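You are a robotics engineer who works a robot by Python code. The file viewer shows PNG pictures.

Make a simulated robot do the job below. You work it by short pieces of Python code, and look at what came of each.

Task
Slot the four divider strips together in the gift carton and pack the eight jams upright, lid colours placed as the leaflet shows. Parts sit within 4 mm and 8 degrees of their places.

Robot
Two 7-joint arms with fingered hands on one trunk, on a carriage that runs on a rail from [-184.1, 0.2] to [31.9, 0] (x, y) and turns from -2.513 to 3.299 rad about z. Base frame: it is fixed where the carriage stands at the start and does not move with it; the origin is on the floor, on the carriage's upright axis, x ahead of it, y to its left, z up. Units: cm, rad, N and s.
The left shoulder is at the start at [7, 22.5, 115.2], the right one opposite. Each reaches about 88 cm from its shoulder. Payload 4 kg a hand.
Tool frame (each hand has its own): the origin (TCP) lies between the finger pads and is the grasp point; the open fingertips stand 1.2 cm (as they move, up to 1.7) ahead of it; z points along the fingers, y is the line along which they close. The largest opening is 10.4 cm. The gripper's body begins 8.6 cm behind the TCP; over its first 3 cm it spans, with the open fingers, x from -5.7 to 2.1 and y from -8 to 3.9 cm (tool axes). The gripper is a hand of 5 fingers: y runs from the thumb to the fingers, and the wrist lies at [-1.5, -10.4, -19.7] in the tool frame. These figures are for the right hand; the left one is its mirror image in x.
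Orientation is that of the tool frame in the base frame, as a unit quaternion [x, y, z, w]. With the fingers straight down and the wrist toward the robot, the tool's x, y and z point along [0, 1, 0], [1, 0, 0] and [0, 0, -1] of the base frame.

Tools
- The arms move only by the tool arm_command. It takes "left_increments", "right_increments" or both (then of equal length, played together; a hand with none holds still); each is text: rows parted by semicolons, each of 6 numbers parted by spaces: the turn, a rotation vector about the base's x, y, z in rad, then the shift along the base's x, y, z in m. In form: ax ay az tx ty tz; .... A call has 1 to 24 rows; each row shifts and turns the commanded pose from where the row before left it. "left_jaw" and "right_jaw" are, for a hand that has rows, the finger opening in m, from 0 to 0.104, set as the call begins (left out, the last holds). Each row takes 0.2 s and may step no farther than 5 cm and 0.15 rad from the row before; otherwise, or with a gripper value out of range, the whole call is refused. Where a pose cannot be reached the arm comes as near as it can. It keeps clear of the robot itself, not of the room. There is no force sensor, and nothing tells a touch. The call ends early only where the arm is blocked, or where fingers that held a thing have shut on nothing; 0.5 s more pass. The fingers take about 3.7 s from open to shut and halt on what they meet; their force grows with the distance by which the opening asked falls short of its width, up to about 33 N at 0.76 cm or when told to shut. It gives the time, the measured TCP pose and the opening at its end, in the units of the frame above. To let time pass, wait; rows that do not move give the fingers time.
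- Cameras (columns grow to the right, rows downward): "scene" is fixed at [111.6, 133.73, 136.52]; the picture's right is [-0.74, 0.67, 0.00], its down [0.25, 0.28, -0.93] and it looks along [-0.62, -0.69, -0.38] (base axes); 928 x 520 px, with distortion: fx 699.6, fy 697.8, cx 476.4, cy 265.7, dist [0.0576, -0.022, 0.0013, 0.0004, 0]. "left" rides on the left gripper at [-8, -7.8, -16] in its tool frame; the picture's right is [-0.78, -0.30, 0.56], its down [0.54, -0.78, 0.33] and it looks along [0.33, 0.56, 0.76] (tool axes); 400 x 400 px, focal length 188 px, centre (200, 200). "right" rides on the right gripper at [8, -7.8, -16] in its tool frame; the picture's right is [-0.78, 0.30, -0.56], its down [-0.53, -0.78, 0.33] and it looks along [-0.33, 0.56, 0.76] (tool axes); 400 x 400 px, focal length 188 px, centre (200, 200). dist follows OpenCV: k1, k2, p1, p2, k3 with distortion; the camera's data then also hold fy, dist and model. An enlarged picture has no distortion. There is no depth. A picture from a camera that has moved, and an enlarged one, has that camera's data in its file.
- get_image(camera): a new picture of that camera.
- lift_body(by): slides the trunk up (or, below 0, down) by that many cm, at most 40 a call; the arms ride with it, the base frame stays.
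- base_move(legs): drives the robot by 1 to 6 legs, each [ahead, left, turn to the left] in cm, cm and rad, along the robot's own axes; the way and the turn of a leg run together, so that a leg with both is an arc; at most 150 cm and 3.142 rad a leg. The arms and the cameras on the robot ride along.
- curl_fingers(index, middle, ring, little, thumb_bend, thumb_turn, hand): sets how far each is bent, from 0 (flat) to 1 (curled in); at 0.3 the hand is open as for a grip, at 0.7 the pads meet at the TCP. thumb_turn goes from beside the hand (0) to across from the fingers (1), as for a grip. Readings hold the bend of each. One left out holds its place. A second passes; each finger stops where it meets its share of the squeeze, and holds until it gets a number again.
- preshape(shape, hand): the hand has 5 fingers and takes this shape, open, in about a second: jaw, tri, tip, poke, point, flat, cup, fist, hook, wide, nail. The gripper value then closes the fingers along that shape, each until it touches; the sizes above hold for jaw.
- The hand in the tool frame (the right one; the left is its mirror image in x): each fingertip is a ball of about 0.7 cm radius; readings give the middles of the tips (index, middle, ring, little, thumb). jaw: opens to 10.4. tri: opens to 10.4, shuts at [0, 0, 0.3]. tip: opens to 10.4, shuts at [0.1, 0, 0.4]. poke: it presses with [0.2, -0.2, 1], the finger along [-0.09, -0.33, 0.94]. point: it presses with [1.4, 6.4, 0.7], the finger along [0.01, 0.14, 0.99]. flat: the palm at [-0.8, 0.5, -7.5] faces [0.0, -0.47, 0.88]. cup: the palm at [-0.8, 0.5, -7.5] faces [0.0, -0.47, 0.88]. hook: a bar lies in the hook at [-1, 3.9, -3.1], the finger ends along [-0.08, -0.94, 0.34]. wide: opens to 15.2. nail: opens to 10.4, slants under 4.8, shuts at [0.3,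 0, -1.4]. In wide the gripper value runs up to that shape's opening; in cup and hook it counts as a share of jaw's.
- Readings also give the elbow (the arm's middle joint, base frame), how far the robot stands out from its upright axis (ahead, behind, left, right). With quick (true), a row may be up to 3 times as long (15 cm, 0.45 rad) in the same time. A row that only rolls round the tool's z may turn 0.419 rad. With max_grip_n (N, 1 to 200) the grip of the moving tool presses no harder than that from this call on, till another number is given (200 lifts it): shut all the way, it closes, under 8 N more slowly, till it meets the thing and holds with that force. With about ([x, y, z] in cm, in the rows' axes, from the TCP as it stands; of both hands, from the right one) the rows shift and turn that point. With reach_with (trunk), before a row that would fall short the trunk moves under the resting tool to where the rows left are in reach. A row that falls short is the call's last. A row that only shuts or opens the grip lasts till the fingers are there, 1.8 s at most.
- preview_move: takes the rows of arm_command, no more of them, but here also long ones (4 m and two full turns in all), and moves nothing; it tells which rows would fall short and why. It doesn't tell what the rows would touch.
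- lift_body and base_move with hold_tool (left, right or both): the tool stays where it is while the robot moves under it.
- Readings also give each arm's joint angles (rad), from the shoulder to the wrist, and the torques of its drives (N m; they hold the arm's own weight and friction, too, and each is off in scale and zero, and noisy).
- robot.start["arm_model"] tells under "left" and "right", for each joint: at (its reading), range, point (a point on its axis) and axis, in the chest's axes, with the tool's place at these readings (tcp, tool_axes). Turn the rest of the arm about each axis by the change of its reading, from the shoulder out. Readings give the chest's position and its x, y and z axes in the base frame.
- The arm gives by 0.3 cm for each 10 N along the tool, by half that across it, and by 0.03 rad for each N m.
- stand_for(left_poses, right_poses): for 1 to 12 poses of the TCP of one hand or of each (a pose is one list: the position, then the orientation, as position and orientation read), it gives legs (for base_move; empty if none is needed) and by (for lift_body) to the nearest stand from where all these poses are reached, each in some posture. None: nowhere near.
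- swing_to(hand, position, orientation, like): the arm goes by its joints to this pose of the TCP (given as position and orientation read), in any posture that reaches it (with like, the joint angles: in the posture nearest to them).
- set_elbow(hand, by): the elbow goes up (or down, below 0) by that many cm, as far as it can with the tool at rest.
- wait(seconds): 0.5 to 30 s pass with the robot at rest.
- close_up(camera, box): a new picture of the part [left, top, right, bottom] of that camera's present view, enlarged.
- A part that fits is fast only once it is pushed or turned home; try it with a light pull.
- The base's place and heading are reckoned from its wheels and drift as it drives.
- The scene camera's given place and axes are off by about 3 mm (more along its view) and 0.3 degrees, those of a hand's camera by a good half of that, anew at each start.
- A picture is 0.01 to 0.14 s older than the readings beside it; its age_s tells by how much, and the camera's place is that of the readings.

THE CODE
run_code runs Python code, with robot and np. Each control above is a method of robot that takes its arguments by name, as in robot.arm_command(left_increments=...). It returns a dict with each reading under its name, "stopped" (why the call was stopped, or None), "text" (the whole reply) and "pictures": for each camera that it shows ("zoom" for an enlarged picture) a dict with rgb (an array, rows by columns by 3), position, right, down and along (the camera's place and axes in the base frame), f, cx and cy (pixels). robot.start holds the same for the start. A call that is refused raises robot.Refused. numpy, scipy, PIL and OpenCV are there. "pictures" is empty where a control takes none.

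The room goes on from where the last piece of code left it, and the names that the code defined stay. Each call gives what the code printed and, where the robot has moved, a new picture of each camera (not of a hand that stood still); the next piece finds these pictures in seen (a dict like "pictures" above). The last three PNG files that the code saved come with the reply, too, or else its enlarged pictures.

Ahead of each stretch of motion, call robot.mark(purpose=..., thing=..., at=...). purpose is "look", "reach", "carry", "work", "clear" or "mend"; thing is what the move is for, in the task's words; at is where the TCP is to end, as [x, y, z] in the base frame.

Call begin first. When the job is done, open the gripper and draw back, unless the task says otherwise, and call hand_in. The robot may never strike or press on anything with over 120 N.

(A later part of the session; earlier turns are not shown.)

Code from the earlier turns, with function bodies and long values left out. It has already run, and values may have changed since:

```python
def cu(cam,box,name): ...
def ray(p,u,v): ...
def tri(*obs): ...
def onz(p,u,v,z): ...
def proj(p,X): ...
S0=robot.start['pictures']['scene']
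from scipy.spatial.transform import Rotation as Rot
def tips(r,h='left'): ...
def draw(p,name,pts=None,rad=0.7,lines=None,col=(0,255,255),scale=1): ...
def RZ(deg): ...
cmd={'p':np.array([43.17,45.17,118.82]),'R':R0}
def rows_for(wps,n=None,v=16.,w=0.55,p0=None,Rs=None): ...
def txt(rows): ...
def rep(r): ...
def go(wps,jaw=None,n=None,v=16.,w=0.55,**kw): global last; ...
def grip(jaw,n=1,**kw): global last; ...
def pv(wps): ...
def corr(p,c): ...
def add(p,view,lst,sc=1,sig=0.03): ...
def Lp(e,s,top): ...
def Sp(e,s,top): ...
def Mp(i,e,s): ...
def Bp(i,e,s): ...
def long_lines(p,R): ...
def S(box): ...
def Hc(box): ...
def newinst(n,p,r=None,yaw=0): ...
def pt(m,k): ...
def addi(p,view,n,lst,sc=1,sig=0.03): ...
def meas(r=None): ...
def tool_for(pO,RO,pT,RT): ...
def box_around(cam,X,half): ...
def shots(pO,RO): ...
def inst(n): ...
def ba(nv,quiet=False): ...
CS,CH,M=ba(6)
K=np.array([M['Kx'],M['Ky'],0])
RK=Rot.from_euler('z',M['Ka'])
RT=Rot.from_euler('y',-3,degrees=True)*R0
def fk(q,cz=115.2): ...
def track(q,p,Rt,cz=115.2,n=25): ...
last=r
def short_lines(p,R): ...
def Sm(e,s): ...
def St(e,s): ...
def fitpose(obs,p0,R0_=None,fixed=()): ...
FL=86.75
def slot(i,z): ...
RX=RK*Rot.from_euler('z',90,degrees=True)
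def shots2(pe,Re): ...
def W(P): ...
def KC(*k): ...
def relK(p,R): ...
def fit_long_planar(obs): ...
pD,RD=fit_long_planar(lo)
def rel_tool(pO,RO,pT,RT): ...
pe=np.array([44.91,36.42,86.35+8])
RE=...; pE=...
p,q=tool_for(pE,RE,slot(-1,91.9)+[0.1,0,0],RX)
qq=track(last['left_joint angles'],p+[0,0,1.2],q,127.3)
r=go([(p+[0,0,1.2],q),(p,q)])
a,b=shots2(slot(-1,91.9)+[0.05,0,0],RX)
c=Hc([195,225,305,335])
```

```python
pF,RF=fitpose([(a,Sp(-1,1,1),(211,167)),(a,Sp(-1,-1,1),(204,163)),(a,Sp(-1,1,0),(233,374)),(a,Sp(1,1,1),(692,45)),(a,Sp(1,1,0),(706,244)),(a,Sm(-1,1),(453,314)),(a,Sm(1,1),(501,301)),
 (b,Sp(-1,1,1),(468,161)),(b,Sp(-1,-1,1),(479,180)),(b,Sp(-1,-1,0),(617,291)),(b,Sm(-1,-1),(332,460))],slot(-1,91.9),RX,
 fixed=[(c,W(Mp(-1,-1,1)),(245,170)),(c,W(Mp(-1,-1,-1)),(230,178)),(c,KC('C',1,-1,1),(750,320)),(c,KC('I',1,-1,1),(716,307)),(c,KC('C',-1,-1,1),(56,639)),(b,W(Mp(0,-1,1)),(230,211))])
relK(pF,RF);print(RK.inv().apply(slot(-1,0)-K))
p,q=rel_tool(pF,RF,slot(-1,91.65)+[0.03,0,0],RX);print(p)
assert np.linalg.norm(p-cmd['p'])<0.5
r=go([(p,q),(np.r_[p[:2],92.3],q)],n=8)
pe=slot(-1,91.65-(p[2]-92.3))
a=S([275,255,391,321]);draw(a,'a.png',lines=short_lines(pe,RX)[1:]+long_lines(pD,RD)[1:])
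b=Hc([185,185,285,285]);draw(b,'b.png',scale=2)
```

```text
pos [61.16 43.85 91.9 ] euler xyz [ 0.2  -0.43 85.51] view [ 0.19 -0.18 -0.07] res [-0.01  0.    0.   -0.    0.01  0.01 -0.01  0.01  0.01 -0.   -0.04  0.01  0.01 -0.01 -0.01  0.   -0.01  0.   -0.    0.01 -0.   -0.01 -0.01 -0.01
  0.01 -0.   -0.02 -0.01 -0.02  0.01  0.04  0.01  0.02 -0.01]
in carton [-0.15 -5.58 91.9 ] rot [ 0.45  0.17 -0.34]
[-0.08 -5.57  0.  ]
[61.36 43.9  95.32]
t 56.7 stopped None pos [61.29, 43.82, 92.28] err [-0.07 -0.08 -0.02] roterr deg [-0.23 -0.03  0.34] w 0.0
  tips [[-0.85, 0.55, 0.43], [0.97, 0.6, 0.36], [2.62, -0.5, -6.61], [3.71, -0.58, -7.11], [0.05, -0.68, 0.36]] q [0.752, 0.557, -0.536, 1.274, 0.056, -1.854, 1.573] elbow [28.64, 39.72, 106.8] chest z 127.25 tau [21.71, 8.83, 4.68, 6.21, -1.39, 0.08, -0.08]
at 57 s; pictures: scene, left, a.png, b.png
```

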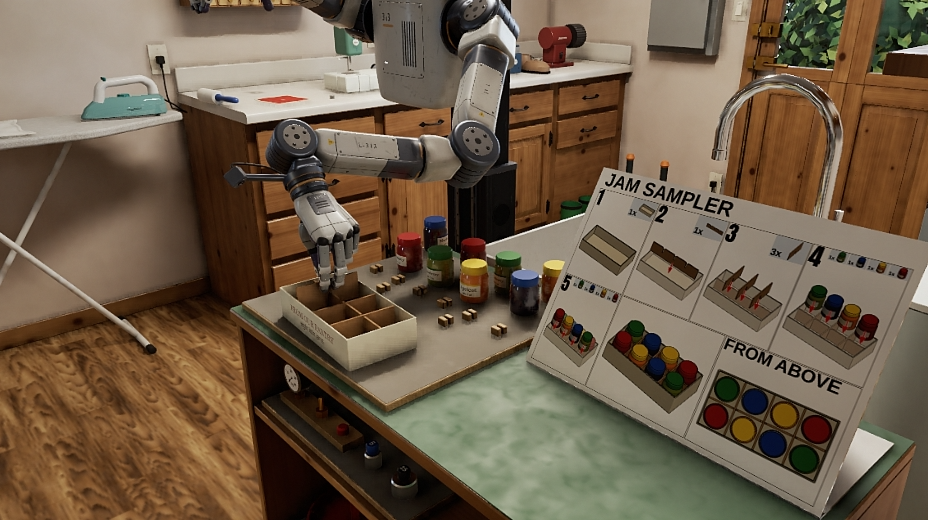

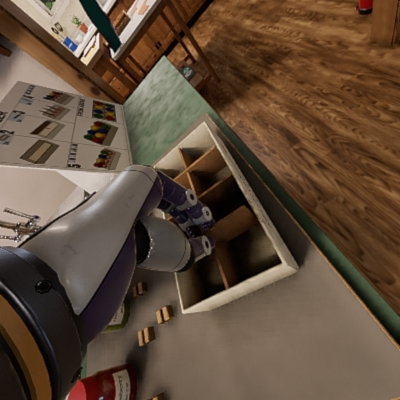

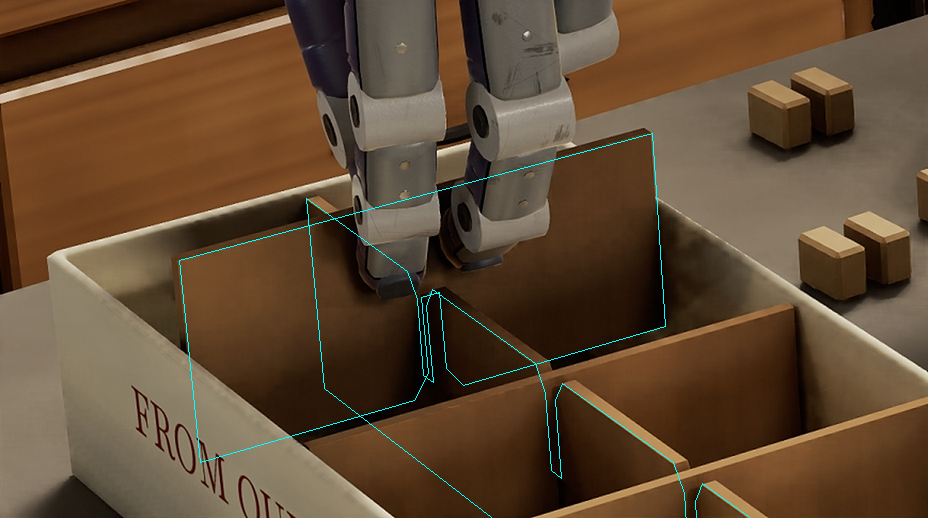

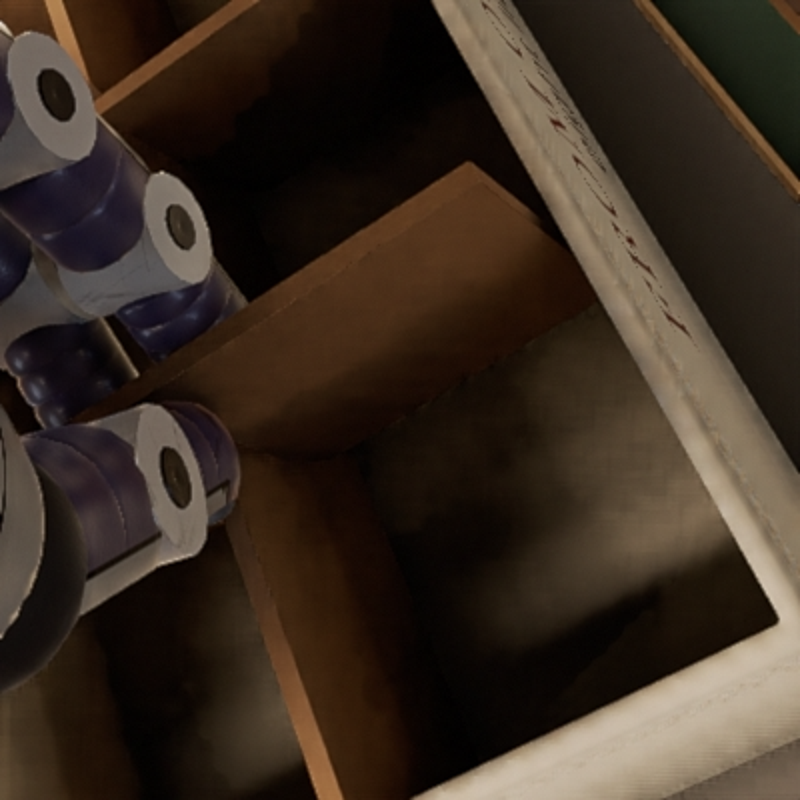

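```python
robot.mark(purpose='clear',thing='third cross divider strip',at=(cmd['p']+[0,0,2.5]).tolist())
r=grip(1.6)
a=S([275,265,411,345]);draw(a,'a.png',lines=sum([short_lines(slot(i,FL),RX)[1:] for i in(-1,0,1)],[])+long_lines(pD,RD)[1:])
def circ(c,r,R=None,n=48):
    t=np.linspace(0,2*np.pi,n);P=np.c_[r*np.cos(t),r*np.sin(t),0*t]
    return (P if R is None else R.apply(P))+c
J={'R1':(39.19,35.81),'G1':(39.21,44.78),'R2':(32.4,45.95),'Y1':(39.16,53.7),'G2':(32.4,54.92),'B2':(36.26,62.65),'Y2':(29.48,63.2),'B1':(29.3,31.22)}
def jl(x,y,z0=86.35): return [circ([x,y,z0+6.38],1.95),circ([x,y,z0+5.05],2.08),circ([x,y,z0+0.4],2.27)]
j1=S([390,208,490,292]);draw(j1,'b.png',lines=sum([jl(*J[k]) for k in J],[]))
j2=S([455,235,570,322]);draw(j2,'c.png',lines=sum([jl(*J[k]) for k in J],[]))
```

```text
t 58.2 stopped None pos [61.3, 43.83, 92.32] err [-0.06 -0.07  0.02] roterr deg [-0.23 -0.03  0.34] w 1.6
  tips [[-0.87, 1.49, 0.44], [0.98, 1.52, 0.37], [2.47, -0.6, -5.62], [3.59, -0.78, -6.18], [-0.03, -1.58, 0.24]] q [0.752, 0.557, -0.536, 1.274, 0.056, -1.854, 1.573] elbow [28.64, 39.72, 106.8] chest z 127.25 tau [21.85, 9.51, 4.58, 6.26, -1.27, 0.02, -0.11]
at 58 s; pictures: scene, left, a.png, b.png, c.png
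```

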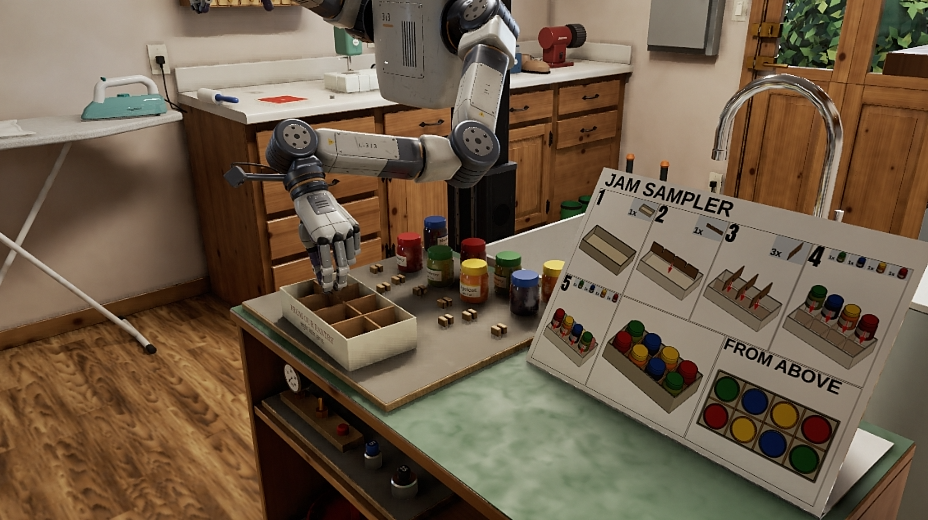

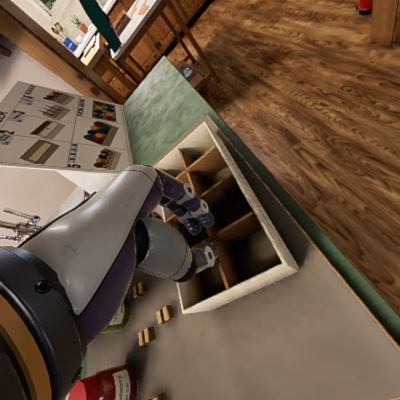

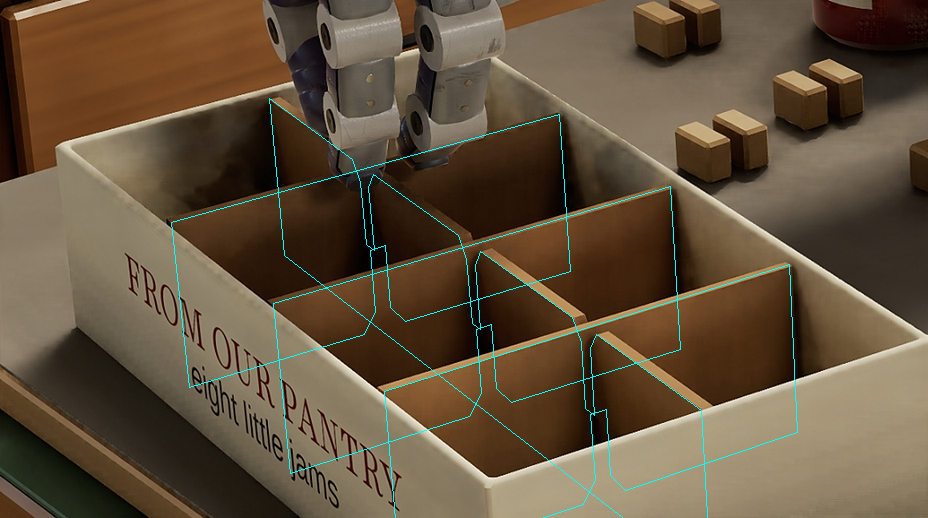

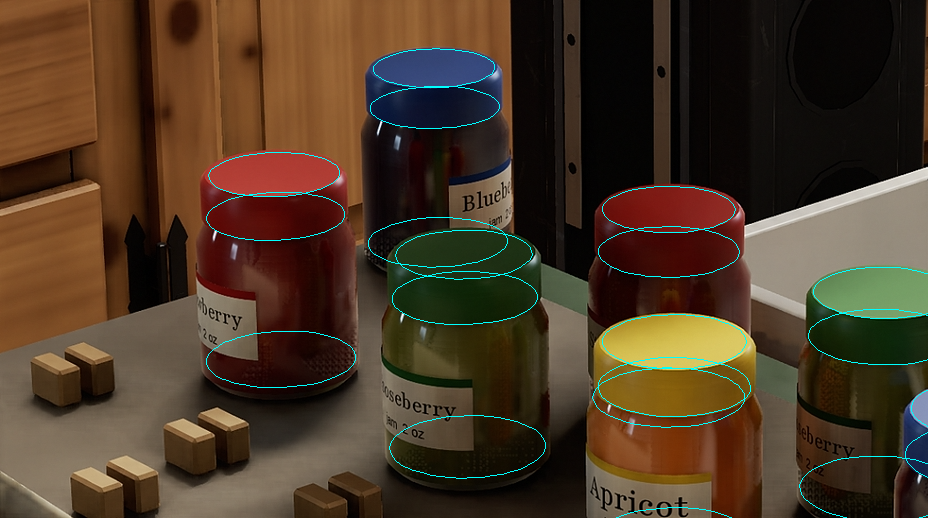

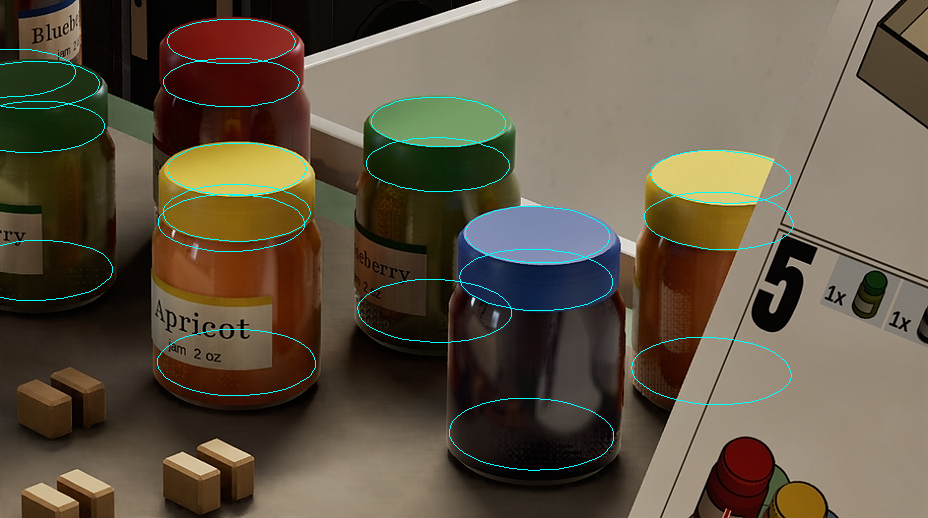

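```python
cy_=[-8.26,-2.82,2.68,8.19]
def cell(row,i): return RK.apply([(-2.75,2.70)[row],cy_[i],0])+K
plan=[('G1',25,0,0,25),('B1',-45,0,1,0),('Y1',25,0,2,25),('R2',0,0,3,15),('R1',5,1,0,41),('Y2',38,1,1,41),('B2',41,1,2,41),('G2',41,1,3,41)]
qq=last['left_joint angles']
for n,y0,row,i,y1 in plan:
    for p_,yy in (((*J[n],95.5),y0),((*J[n],92.35),y0),((*J[n],100),y0),(cell(row,i)+[0,0,100],y1),(cell(row,i)+[0,0,92.8],y1)):
        qq=track(qq,p_,RZ(yy),127.3)
        if p_[2]!=95.5: print(n,np.array(p_),qq,fk(qq,127.3)[2][3])
from scipy.ndimage import gaussian_filter,map_coordinates
from scipy.optimize import minimize
PROF=dict(rb=2.41,rl=2.2,rt=2.0,h=6.38)
def jar_curves(q,p,R,pr=None):
    """sample points and tangents of the jar's visible outline"""
    pr=pr or PROF
    c=R.inv().apply(q['position']-p);az=np.arctan2(c[1],c[0]);dd=np.hypot(c[0],c[1]);out=[]
    def arc(r,z,a0,a1,n): t=np.linspace(a0,a1,n);return np.c_[r*np.cos(t),r*np.sin(t),z+0*t]
    for r,z0,z1,n in((pr['rb'],0.5,4.2,30),(pr['rl'],5.2,6.1,8)):
        for s in(-1,1):
            t=az+s*np.arccos(r/dd);out.append(np.c_[np.full(n,r*np.cos(t)),np.full(n,r*np.sin(t)),np.linspace(z0,z1,n)])
    hand=q['rgb'].shape[1]==400
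    if hand:
        out.append(arc(pr['rl'],pr['h']-0.2,az+1.5,az+2*np.pi-1.5,40));out.append(arc(pr['rb'],0.35,az-1.3,az+1.3,40))
    else:
        out.append(arc(pr['rt'],pr['h'],az+2.0,az+2*np.pi-2.0,25));out.append(arc(pr['rl'],5.08,az-1.3,az+1.3,20))
    out.append(arc(pr['rt'],pr['h'],az-1.3,az+1.3,25))
    return [R.apply(o)+p for o in out]
def grads(q,sig):
    im=np.log(q['rgb'].astype(float)+25)
    return [gaussian_filter(im,(sig,sig,0),order=o)*sig for o in((0,1,0),(1,0,0))]
def score(q,G,curves):
    s=0
    for C in curves:
        uv=proj(q,C)-0.5;t=np.gradient(uv,axis=0);t/=np.linalg.norm(t,axis=1)[:,None]+1e-9
        g=np.stack([map_coordinates(G[0][...,k],uv.T[::-1],order=1)*t[:,1]-map_coordinates(G[1][...,k],uv.T[::-1],order=1)*t[:,0] for k in range(3)])
        m=np.linalg.norm(g,axis=0);s+=np.sum(m/(m+0.15))
    return s
def fit_jar(views,p0,free=(1,1,1,1,1)):
    free=np.array(free,bool);sc=np.array([0.1,0.1,0.1,0.02,0.02])
    def pose(y):
        x=np.zeros(5);x[free]=y;x=x*sc;R=Rot.from_rotvec([x[3],x[4],0]);return p0+x[:3]+[0,0,3.2]-R.apply([0,0,3.2]),R
    best=[np.zeros(free.sum())]+[np.random.RandomState(k).randn(free.sum())*0.9 for k in range(3)]
    for sg in(0.08,0.03):
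        Gs=[grads(q,max(1,sg*q['f']/((p0-q['position'])@q['along']))) for q in views]
        f=lambda y:-sum(score(q,G,jar_curves(q,*pose(y))) for q,G in zip(views,Gs))+0.3*y@y
        rs=sorted([minimize(f,y,method='Nelder-Mead',options=dict(initial_simplex=np.r_[[y],y+np.eye(len(y))*sg*8],xatol=0.03,fatol=0.03,maxfev=220)) for y in best],key=lambda s:s.fun)
        best=[s.x for s in rs[:2]]
    p,R=pose(best[0]);print('jar bottom',p,'off',p-p0,'tilt',np.degrees(R.as_rotvec()),'score',round(-rs[0].fun,1));return p,R
for n in J:
    v=j1 if n in('R1','G1','R2','B1') else j2
    print(n,end=' ');fit_jar([v],np.array([*J[n],86.35]),(1,1,0,0,0))
G=grads(j2,1.2)
for k,vals in(('rb',np.arange(2.3,2.52,0.02)),('rl',np.arange(2.1,2.32,0.02))):
    print(k,[(round(x,2),round(sum(score(j2,G,jar_curves(j2,np.array([*J[n],86.35]),Rot.identity(),{**PROF,k:x})) for n in('Y1','B2','G2')))) for x in vals.tolist()])
draw(j1,'a.png',lines=sum([jar_curves(j1,np.array([*J[n],86.35]),Rot.identity()) for n in J],[]))
```

```text
G1 [39.21 44.78 92.35] [-0.76  1.19  0.4   2.22  0.54 -1.07  1.09] [  0.15  54.38 117.46]
G1 [ 39.21  44.78 100.  ] [-0.79  1.18  0.68  2.31  0.75 -1.25  0.97] [ -0.27  54.43 117.93]
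G1 [ 58.38  41.37 100.  ] [-1.    2.12  0.55  1.77  1.01 -0.79  1.48] [ 23.7   50.87 136.03]
G1 [58.38 41.37 92.8 ] [-1.21  2.17  0.58  1.7   0.83 -0.71  1.66] [ 26.38  49.95 132.84]
B1 [29.3  31.22 92.35] [-1.06  1.07  0.58  2.39  1.27 -0.8  -0.42] [ -5.58  52.84 118.3 ]
B1 [ 29.3   31.22 100.  ] [-1.06  1.04  0.89  2.5   1.45 -1.02 -0.37] [ -6.35  52.55 118.43]
B1 [ 58.77  46.79 100.  ] [-1.07  1.93  0.68  1.58  1.46 -0.55  0.46] [ 19.36  53.84 132.29]
B1 [58.77 46.79 92.8 ] [-1.26  2.01  0.66  1.51  1.35 -0.36  0.6 ] [ 22.21  52.8  130.56]
Y1 [39.16 53.7  92.35] [-1.08  1.22  0.72  2.01  0.75 -0.83  0.89] [ -1.41  54.91 121.07]
Y1 [ 39.16  53.7  100.  ] [-1.08  1.17  0.98  2.09  0.93 -1.04  0.74] [ -2.74  54.5  120.89]
Y1 [ 59.17  52.28 100.  ] [-1.18  1.92  0.82  1.53  1.15 -0.75  1.  ] [ 19.44  53.99 130.99]
Y1 [59.17 52.28 92.8 ] [-1.35  1.98  0.79  1.45  1.04 -0.59  1.16] [ 21.94  53.05 129.17]
R2 [32.4  45.95 92.35] [-1.32  1.04  0.87  2.22  0.93 -0.66  0.37] [ -8.04  52.62 122.13]
R2 [ 32.4   45.95 100.  ] [-1.37  0.99  1.17  2.32  1.17 -0.85  0.27] [ -9.61  51.94 123.1 ]
R2 [ 59.57  57.77 100.  ] [-1.36  1.86  1.05  1.32  1.46 -0.67  0.41] [ 18.38  54.57 128.69]
R2 [59.57 57.77 92.8 ] [-1.52  1.93  1.01  1.24  1.47 -0.48  0.46] [ 20.58  53.73 126.91]
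R1 [39.19 35.81 92.35] [-1.5   1.55  0.9   2.33  0.43 -0.85  1.32] [  8.03  56.52 126.12]
R1 [ 39.19  35.81 100.  ] [-1.38  1.44  1.08  2.43  0.76 -1.    1.05] [  4.38  56.43 125.84]
R1 [ 63.82  40.97 100.  ] [-1.44  2.18  1.15  1.54  0.98 -1.14  1.52] [ 27.8   49.39 129.28]
R1 [63.82 40.97 92.8 ] [-1.57  2.23  1.12  1.46  0.89 -1.03  1.62] [ 29.19  48.33 126.43]
Y2 [29.48 63.2  92.35] [-1.53  1.05  1.07  1.93  0.82 -0.65  0.92] [ -8.24  52.92 125.73]
Y2 [ 29.48  63.2  100.  ] [-1.6   0.98  1.34  2.02  1.04 -0.81  0.75] [-10.2   51.89 127.4 ]
Y2 [ 64.21  46.4  100.  ] [-1.56  2.1   1.32  1.44  0.96 -1.11  1.34] [ 25.84  50.87 127.04]
Y2 [64.21 46.4  92.8 ] [-1.68  2.15  1.29  1.37  0.89 -0.99  1.43] [ 27.04  49.89 124.45]
B2 [36.26 62.65 92.35] [-1.68  1.29  1.17  1.85  0.76 -0.69  1.19] [ -0.74  55.67 127.39]
B2 [ 36.26  62.65 100.  ] [-1.66  1.2   1.4   1.94  0.97 -0.87  0.97] [ -3.53  54.88 127.93]
B2 [ 64.61  51.89 100.  ] [-1.63  2.06  1.43  1.31  0.99 -1.05  1.17] [ 24.75  51.54 125.93]
B2 [64.61 51.89 92.8 ] [-1.76  2.12  1.39  1.23  0.94 -0.91  1.26] [ 25.9   50.56 123.4 ]
G2 [32.4  54.92 92.35] [-1.81  1.21  1.2   2.15  0.51 -0.81  1.49] [ -3.05  54.99 129.03]
G2 [ 32.4   54.92 100.  ] [-1.82  1.1   1.46  2.24  0.8  -0.92  1.25] [ -6.33  53.68 130.49]
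G2 [ 65.    57.38 100.  ] [-1.73  2.06  1.58  1.15  1.03 -1.    0.97] [ 24.44  51.62 124.54]
G2 [65.   57.38 92.8 ] [-1.85  2.11  1.55  1.06  1.   -0.85  1.04] [ 25.51  50.58 121.95]
R1 jar bottom [39.13 35.69 86.35] off [-0.06 -0.12  0.  ] tilt [0. 0. 0.] score 70.0
G1 jar bottom [39.15 44.68 86.35] off [-0.06 -0.1   0.  ] tilt [0. 0. 0.] score 79.3
R2 jar bottom [32.33 45.89 86.35] off [-0.07 -0.06  0.  ] tilt [0. 0. 0.] score 85.5
Y1 jar bottom [39.17 53.69 86.35] off [ 0.01 -0.01  0.  ] tilt [0. 0. 0.] score 98.1
G2 jar bottom [32.36 54.91 86.35] off [-0.04 -0.01  0.  ] tilt [0. 0. 0.] score 72.2
B2 jar bottom [36.26 62.71 86.35] off [0.   0.06 0.  ] tilt [0. 0. 0.] score 96.5
Y2 jar bottom [29.51 63.18 86.35] off [ 0.03 -0.02  0.  ] tilt [0. 0. 0.] score 45.3
B1 jar bottom [29.26 31.23 86.35] off [-0.04  0.01  0.  ] tilt [0. 0. 0.] score 89.0
rb [(2.3, 231), (2.32, 229), (2.34, 243), (2.36, 251), (2.38, 255), (2.4, 251), (2.42, 246), (2.44, 236), (2.46, 223), (2.48, 208), (2.5, 197), (2.52, 187)]
rl [(2.1, 224), (2.12, 231), (2.14, 237), (2.16, 242), (2.18, 246), (2.2, 249), (2.22, 248), (2.24, 244), (2.26, 238), (2.28, 231), (2.3, 225)]
at 58 s; pictures: a.png
```

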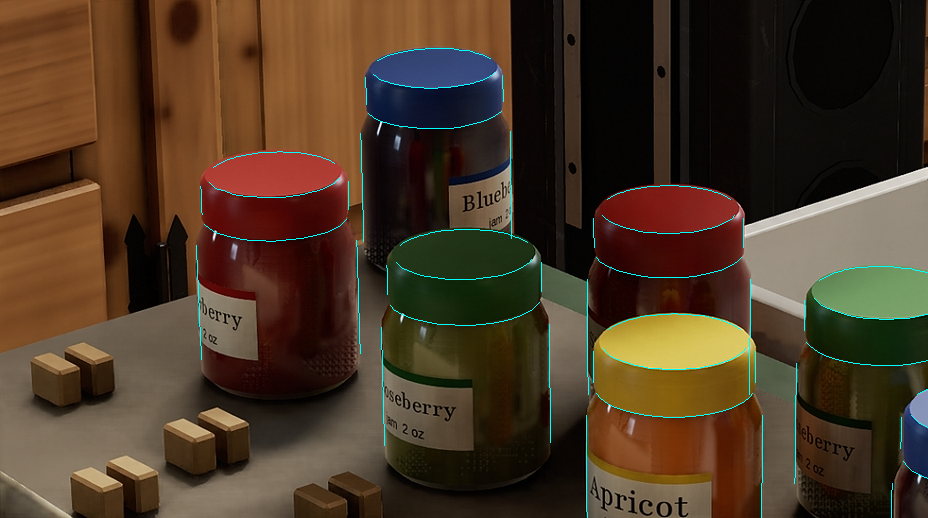

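```python
PROF['rb']=2.38
J.update(R1=(39.16,35.74),G1=(39.17,44.72),R2=(32.36,45.92),Y1=(39.17,53.69),G2=(32.38,54.91),B2=(36.26,62.68),Y2=(29.5,63.19),B1=(29.27,31.22))
def reachable(wps):
    P=[cmd['p']]+[np.array(a,float) for a,_ in wps];Q=[cmd['R']]
    for _,b in wps: Q.append(Q[-1] if b is None else b)
    rows=[np.r_[(Q[i+1]*Q[i].inv()).as_rotvec(),(P[i+1]-P[i])/100] for i in range(len(wps))]
    t=robot.preview_move(left_increments=txt(rows))['text'];print(t.split('\n')[0]);return t.startswith('every row is in reach')
NM={'G':'green-lidded jam','B':'blue-lidded jam','Y':'yellow-lidded jam','R':'red-lidded jam'}
ZG=92.4
def reach_jar(k,zt=95.6):
    n,y0,row,i,y1=plan[k]
    wps=[(np.r_[cmd['p'][:2],zt],None),((*J[n],zt),RZ(y0)),((*J[n],ZG),RZ(y0))]
    assert reachable(wps+[((*J[n],99.8),RZ(y0)),(cell(row,i)+[0,0,100],RZ(y1)),(cell(row,i)+[0,0,92.8],RZ(y1))])
    robot.mark(purpose='reach',thing=NM[n[0]],at=[*J[n],ZG])
    return go(wps,jaw=5.8,v=18)
r=reach_jar(0)
def jshots(p,show=True):
    a=S(box_around(corr(S0,CS),p+[0,0,3.5],(70,40)));b=Hc([165,185,285,305]);return a,b
def jdraw(a,b,p,R,extra=[]):
    draw(a,'a.png',lines=jar_curves(a,p,R)+extra);draw(b,'b.png',lines=jar_curves(b,p,R)+extra,scale=2)
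pj=np.array([*J['G1'],86.35]);a,b=jshots(pj);jdraw(a,b,pj,Rot.identity())
```

```text
every row is in reach
t 61.6 stopped None pos [39.09, 44.74, 92.54] err [-0.08  0.02  0.14] roterr deg [-0.1   0.06  0.  ] w 5.69
  tips [[-0.95, 3.57, 0.35], [0.93, 3.57, 0.4], [2.47, -0.6, -5.62], [3.59, -0.78, -6.18], [0.15, -3.71, 0.29]] q [-0.712, 1.14, 0.389, 2.227, 0.548, -1.108, 1.031] elbow [-0.46, 53.94, 115.83] chest z 127.26 tau [5.05, 14.48, 6.7, 4.38, -1.04, 0.3, -0.08]
at 62 s; pictures: scene, left, a.png, b.png
```

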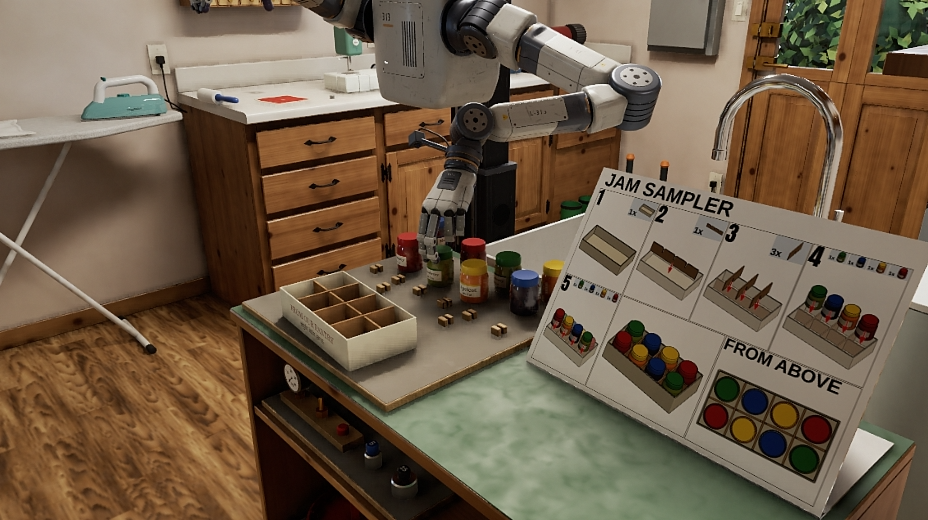

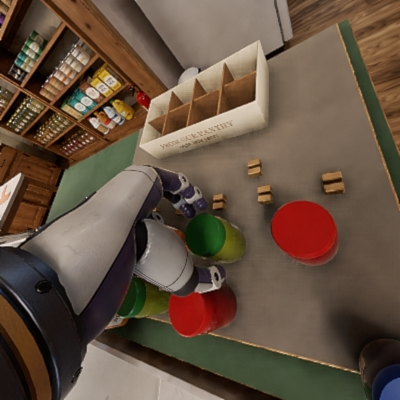

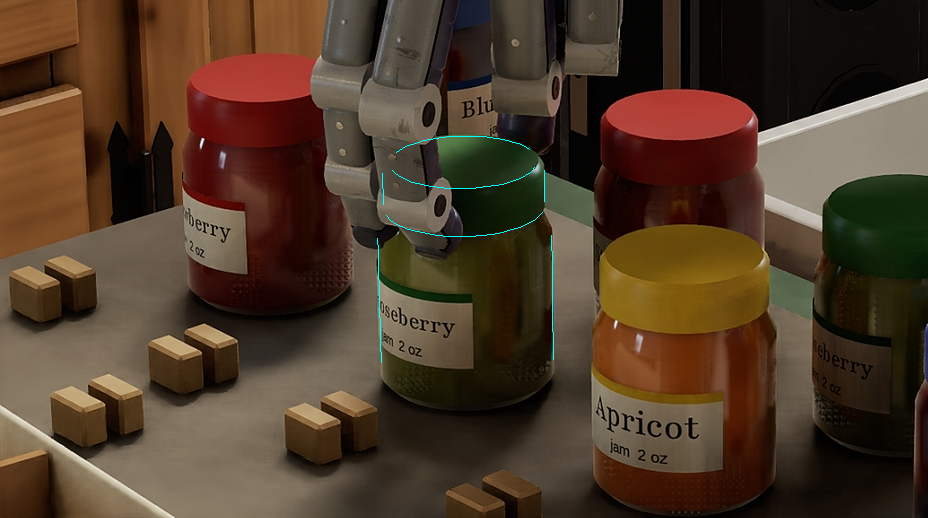

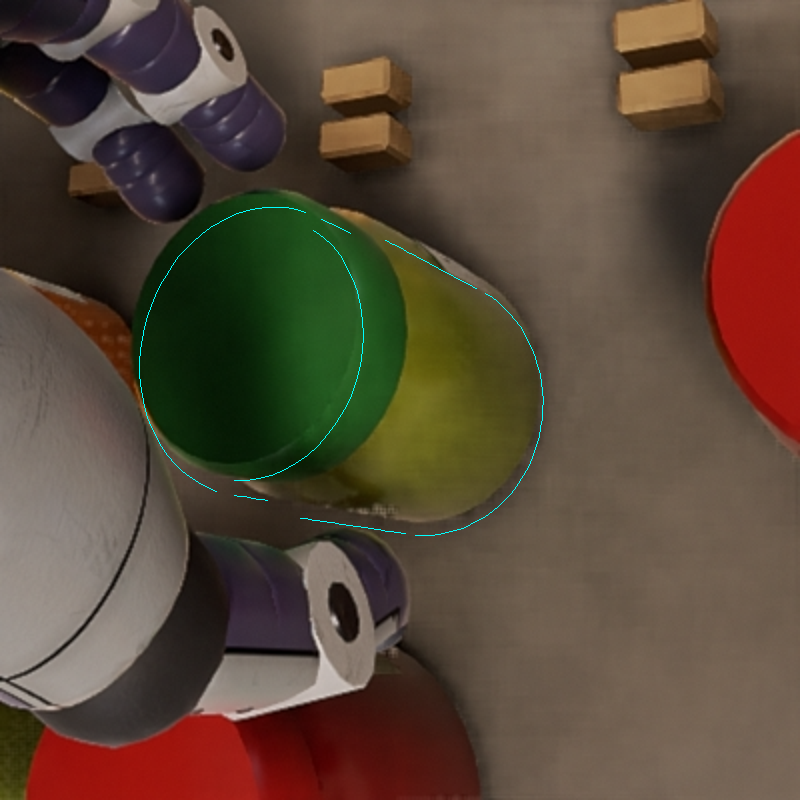

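```python
j3=S([390,208,490,292]);draw(j3,'a.png',lines=sum([jar_curves(j3,np.array([*J[n],86.35]),Rot.identity()) for n in J],[]),pts=tips(last))
for n in('R1','G1','R2','B1'):
    print(n,end=' ');fit_jar([j3],np.array([*J[n],86.35]),(1,1,0,0,0))
def kl():
    return [[KC('C',*s,1) for s in((1,1),(1,-1),(-1,-1),(-1,1),(1,1))]]+[[W(Lp(-1,0,1)),W(Lp(1,0,1))]]+[[RX.apply(Sp(e,0,1))+slot(i,FL) for e in(-1,1)] for i in(-1,0,1)]
b=Hc([130,30,380,280]);draw(b,'b.png',scale=2,lines=kl()+sum([jar_curves(b,np.array([*J[n],86.35]),Rot.identity()) for n in('R1','G1')],[]))
c=S([275,265,425,372]);draw(c,'c.png',lines=kl())
print(last['text'])
```

```text
R1 jar bottom [39.15 35.68 86.35] off [-0.01 -0.06  0.  ] tilt [0. 0. 0.] score 55.5
G1 jar bottom [39.12 44.68 86.35] off [-0.05 -0.04  0.  ] tilt [0. 0. 0.] score 69.3
R2 jar bottom [32.33 45.87 86.35] off [-0.03 -0.05  0.  ] tilt [0. 0. 0.] score 86.7
B1 jar bottom [29.21 31.16 86.35] off [-0.06 -0.06  0.  ] tilt [0. 0. 0.] score 34.5
t: 61.6
left_position: [39.09, 44.74, 92.54]
left_orientation: [0.537, 0.843, -0.001, 0.0]
left_gripper_width: 5.69
left_shape: tri
left_bend: [0.48, 0.47, 0.95, 0.96, 0.48, 1.0]
left_fingertips: [[-0.95, 3.57, 0.35], [0.93, 3.57, 0.4], [2.47, -0.6, -5.62], [3.59, -0.78, -6.18], [0.15, -3.71, 0.29]]
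left_joint angles: [-0.712, 1.14, 0.389, 2.227, 0.548, -1.108, 1.031]
left_joint torques: [5.05, 14.48, 6.7, 4.38, -1.04, 0.3, -0.08]
left_elbow: [-0.46, 53.94, 115.83]
right_position: [55.07, 9.83, 131.86]
right_orientation: [0.708, 0.707, 0.0, 0.001]
right_gripper_width: 10.37
right_shape: jaw
right_bend: [0.3, 0.3, 0.3, 0.3, 0.3, 0.97]
right_fingertips: [[0.64, 5.8, 0.28], [-1.07, 5.9, 0.33], [-2.78, 5.87, 0.01], [-4.29, 5.72, -1.93], [0.01, -5.85, 0.23]]
right_joint angles: [1.998, 0.028, -1.368, 1.333, -1.829, 1.705, -1.874]
right_joint torques: [19.4, 1.17, 4.86, -3.86, -0.74, -0.09, -0.05]
right_elbow: [37.65, -21.27, 141.4]
left joints allow a turn about the tool's z of: [3.84, -1.92]
trunk travel left (down, up): [-76.7, 17.3]
robot x, y, heading: [-0.29, -0.38, -0.002]
stands out: [62.6, 206.1, 61.4, 28.4]
chest position: [-0.1, 0.07, 127.26]
chest axes: [[1.0, 0.0, 0.0004], [0.0, 1.0, 0.0], [-0.0004, 0.0, 1.0]]
at 62 s; pictures: a.png, b.png, c.png
```

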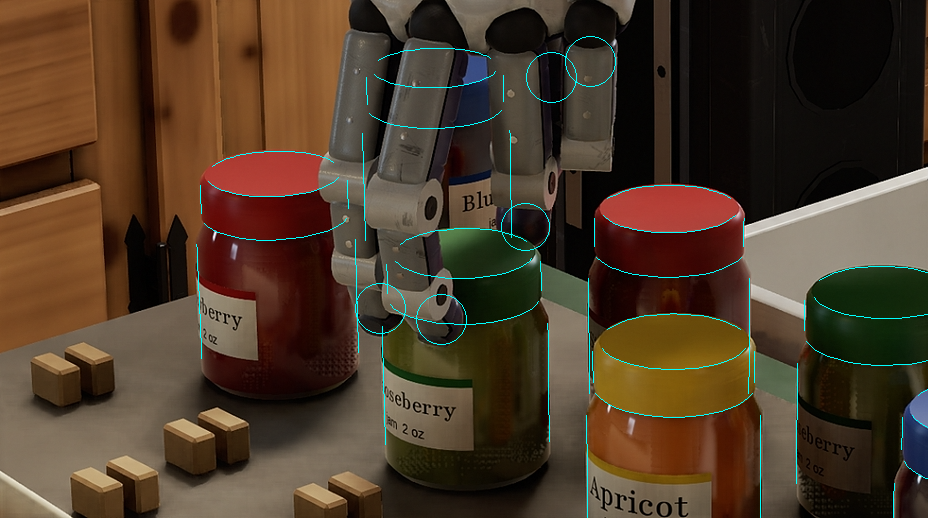

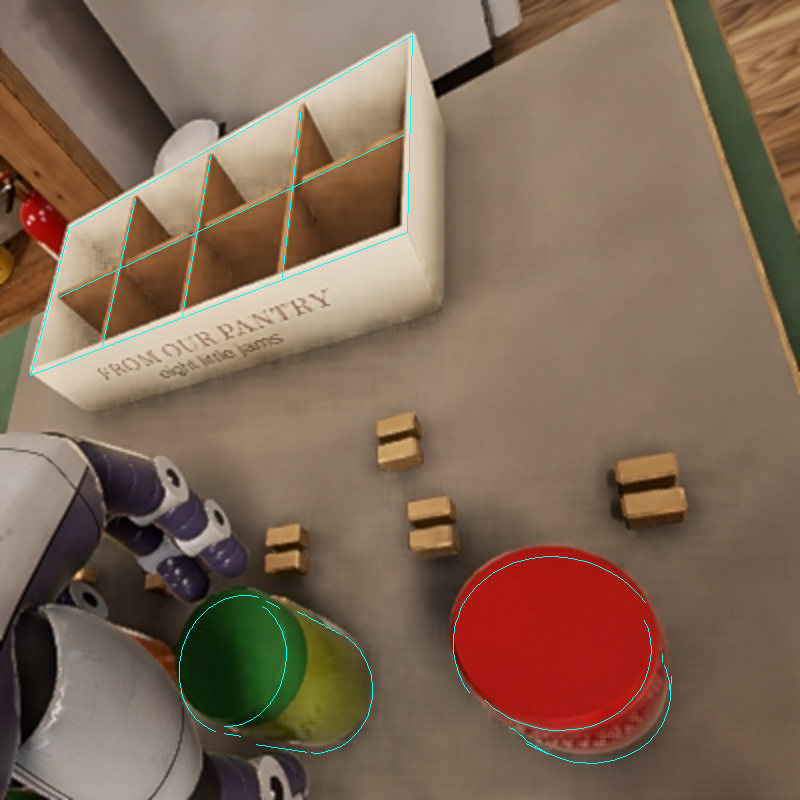

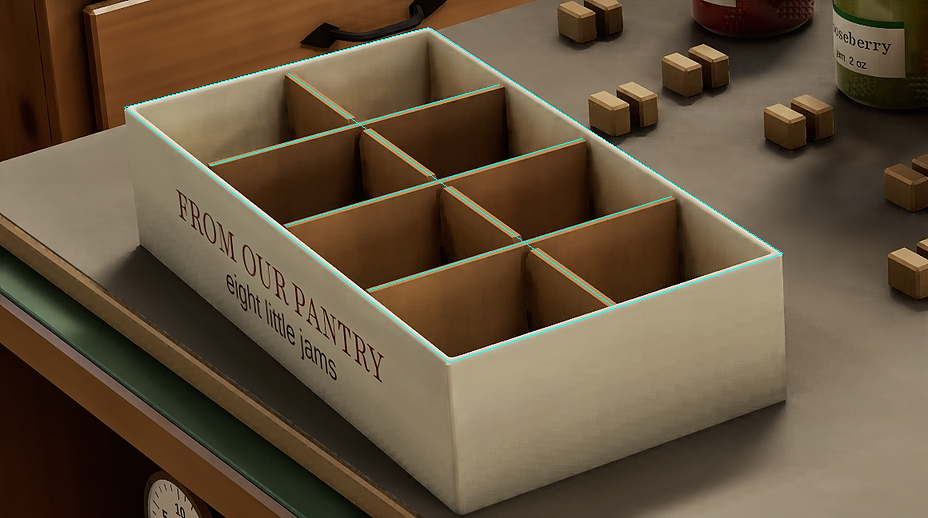

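```python
PROF['h']=6.45
import types
def jar_curves(q,p,R,pr=None):
    pr=pr or PROF
    c=R.inv().apply(q['position']-p);az=np.arctan2(c[1],c[0]);dd=np.hypot(c[0],c[1]);out=[]
    def arc(r,z,a0,a1,n): t=np.linspace(a0,a1,n);return np.c_[r*np.cos(t),r*np.sin(t),z+0*t]
    for r,z0,z1,n in((pr['rb'],0.5,4.2,30),(pr['rl'],5.25,6.15,8)):
        for s in(-1,1):
            t=az+s*np.arccos(r/dd);out.append(np.c_[np.full(n,r*np.cos(t)),np.full(n,r*np.sin(t)),np.linspace(z0,z1,n)])
    if q['rgb'].shape[1]==400:
        out.append(arc(pr['rl'],pr['h']-0.2,az+1.5,az+2*np.pi-1.5,40));out.append(arc(pr['rb'],0.35,az-1.3,az+1.3,30))
    else:
        out.append(arc(pr['rt'],pr['h'],az+2.0,az+2*np.pi-2.0,25))
    out.append(arc(pr['rl'],pr['h']-1.3,az-1.3,az+1.3,25))
    out.append(arc(pr['rt'],pr['h'],az-1.3,az+1.3,20))
    return [R.apply(o)+p for o in out]
for n in J: J[n]=(J[n][0]+0.1,J[n][1]+0.13)
r=go([((*J['G1'],92.4),None)],jaw=0,n=3,max_grip_n=16)
if abs(r['left_gripper_width']-4.1)>0.35: r=grip(0,max_grip_n=16)
robot.mark(purpose='carry',thing=NM['G'],at=(cell(0,0)+[0,0,92.8]).tolist())
r=go([(cmd['p']+[0,0,7],None)],v=14)
pj=np.array([*J['G1'],86.35+7]);a,b=jshots(pj);pO,RO=fit_jar([a,b],pj);jdraw(a,b,pO,RO)
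print('in hand',cmd['R'].inv().apply(pO-cmd['p']))
```

```text
t 63.5 stopped None pos [39.12, 44.63, 92.53] err [-0.15 -0.22  0.13] roterr deg [-0.1   0.06  0.  ] w 3.67
  tips [[-0.9, 2.52, 0.37], [0.93, 2.59, 0.47], [2.51, -0.67, -6.35], [3.6, -0.71, -6.92], [0.02, -2.71, 0.26]] q [-0.71, 1.141, 0.387, 2.225, 0.548, -1.108, 1.033] elbow [-0.46, 53.94, 115.83] chest z 127.26 tau [4.97, 15.72, 6.39, 4.52, -0.77, 0.25, -0.11]
t 64.3 stopped None pos [39.13, 44.64, 92.54] err [-0.14 -0.21  0.14] roterr deg [-0.1   0.06  0.  ] w 3.56
  tips [[-0.87, 2.38, 0.4], [0.81, 2.4, 0.4], [2.51, -0.39, -6.64], [3.68, -0.52, -7.08], [0.02, -2.71, 0.26]] q [-0.709, 1.141, 0.387, 2.225, 0.548, -1.108, 1.033] elbow [-0.46, 53.94, 115.83] chest z 127.26 tau [4.3, 14.98, 6.46, 4.63, -0.82, 0.26, -0.11]
t 65.7 stopped None pos [39.24, 44.62, 99.5] err [-0.03 -0.23  0.1 ] roterr deg [-0.1   0.06  0.  ] w 3.53
  tips [[-0.87, 2.38, 0.4], [0.98, 2.56, 0.4], [2.51, -0.39, -6.64], [3.68, -0.52, -7.08], [-0.15, -2.72, 0.25]] q [-0.74, 1.152, 0.637, 2.314, 0.737, -1.271, 0.948] elbow [-0.55, 54.05, 116.66] chest z 127.3 tau [6.02, 15.87, 7.42, 3.3, -1.09, 0.4, -0.13]
jar bottom [39.09 44.66 93.37] off [-0.18 -0.19  0.02] tilt [-0.88 -0.99  0.  ] score 161.5
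in hand [-0.1  -0.24  6.03]
at 66 s; pictures: scene, left, a.png, b.png
```

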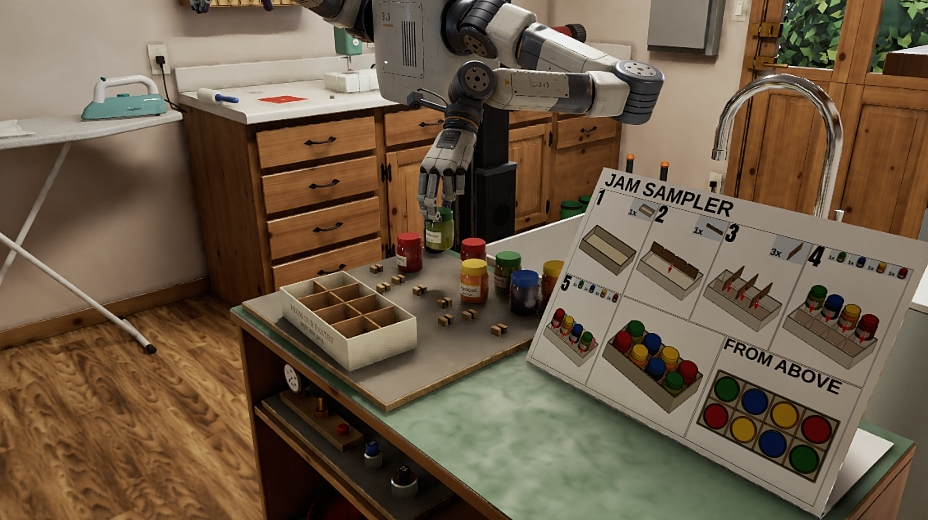

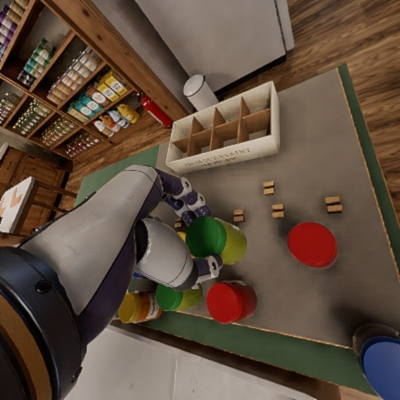

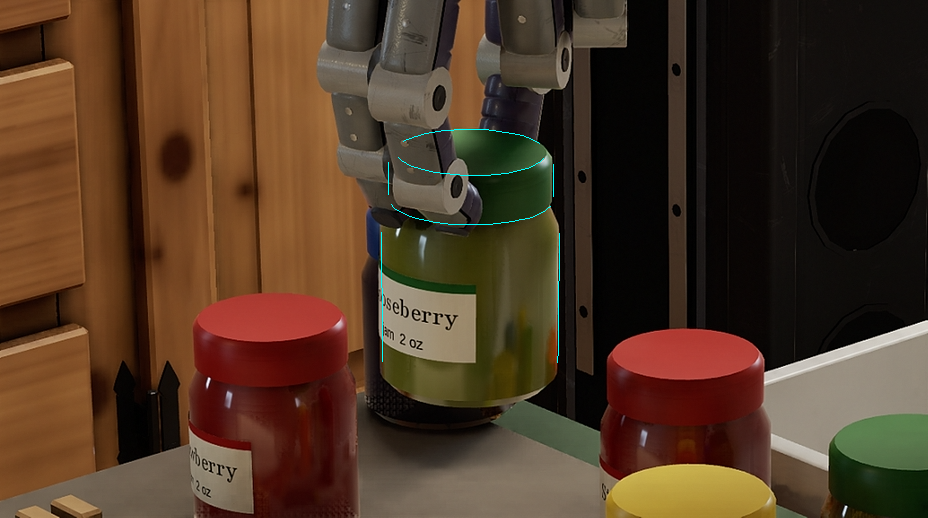

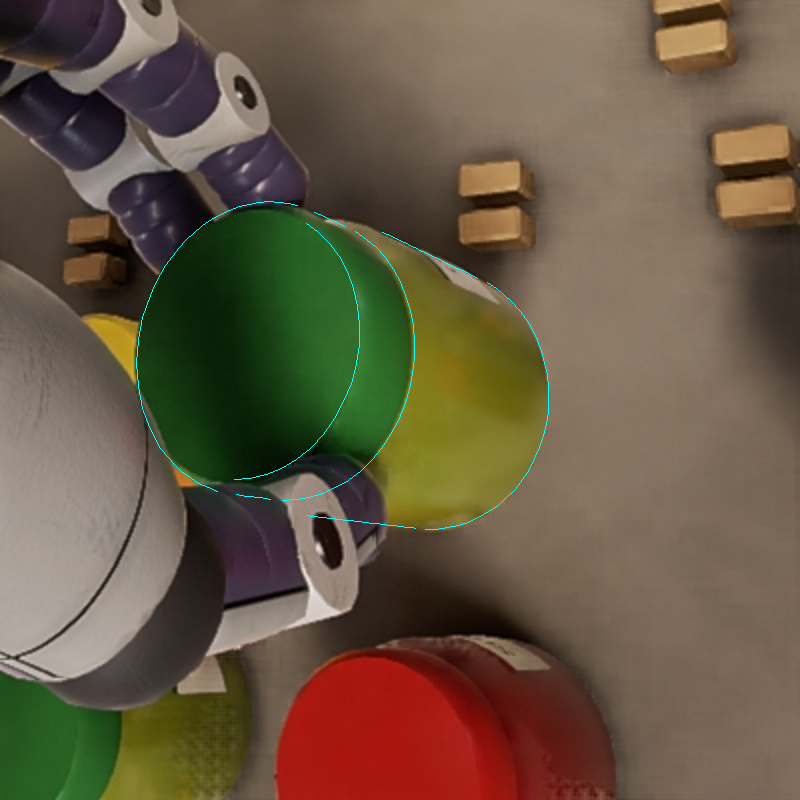

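```python
def carry_jar(k):
    global pO,RO,a,b
    n,y0,row,i,y1=plan[k]
    Rt=Rot.from_euler('z',y1-y0,degrees=True)
    Rh=Rot.from_rotvec(0.8*RO.as_rotvec())
    p,q=tool_for(pO,Rh,cell(row,i)+[0,0,91.9],Rt)
    r=go([(p+[0,0,2.0],q),(p,q)],v=16)
    pj=cell(row,i)+[0,0,91.9];a,b=jshots(pj);pO,RO=fit_jar([a,b],pj);jdraw(a,b,pO,RO,kl())
    return r
r=carry_jar(0)
```

```text
t 68.0 stopped None pos [58.55, 41.16, 98.09] err [-0.08 -0.21  0.11] roterr deg [-0.15  0.07  0.07] w 3.53
  tips [[-0.87, 2.38, 0.4], [0.98, 2.56, 0.4], [2.51, -0.39, -6.64], [3.68, -0.52, -7.08], [-0.15, -2.72, 0.25]] q [-1.007, 2.204, 0.471, 1.745, 1.0, -0.728, 1.557] elbow [25.45, 49.31, 136.92] chest z 127.28 tau [20.6, 9.03, 6.74, -2.29, -1.13, -0.04, -0.08]
jar bottom [58.54 41.21 91.95] off [ 0.16 -0.16  0.05] tilt [-0.74 -0.15  0.  ] score 170.6
at 68 s; pictures: scene, left, a.png, b.png
```

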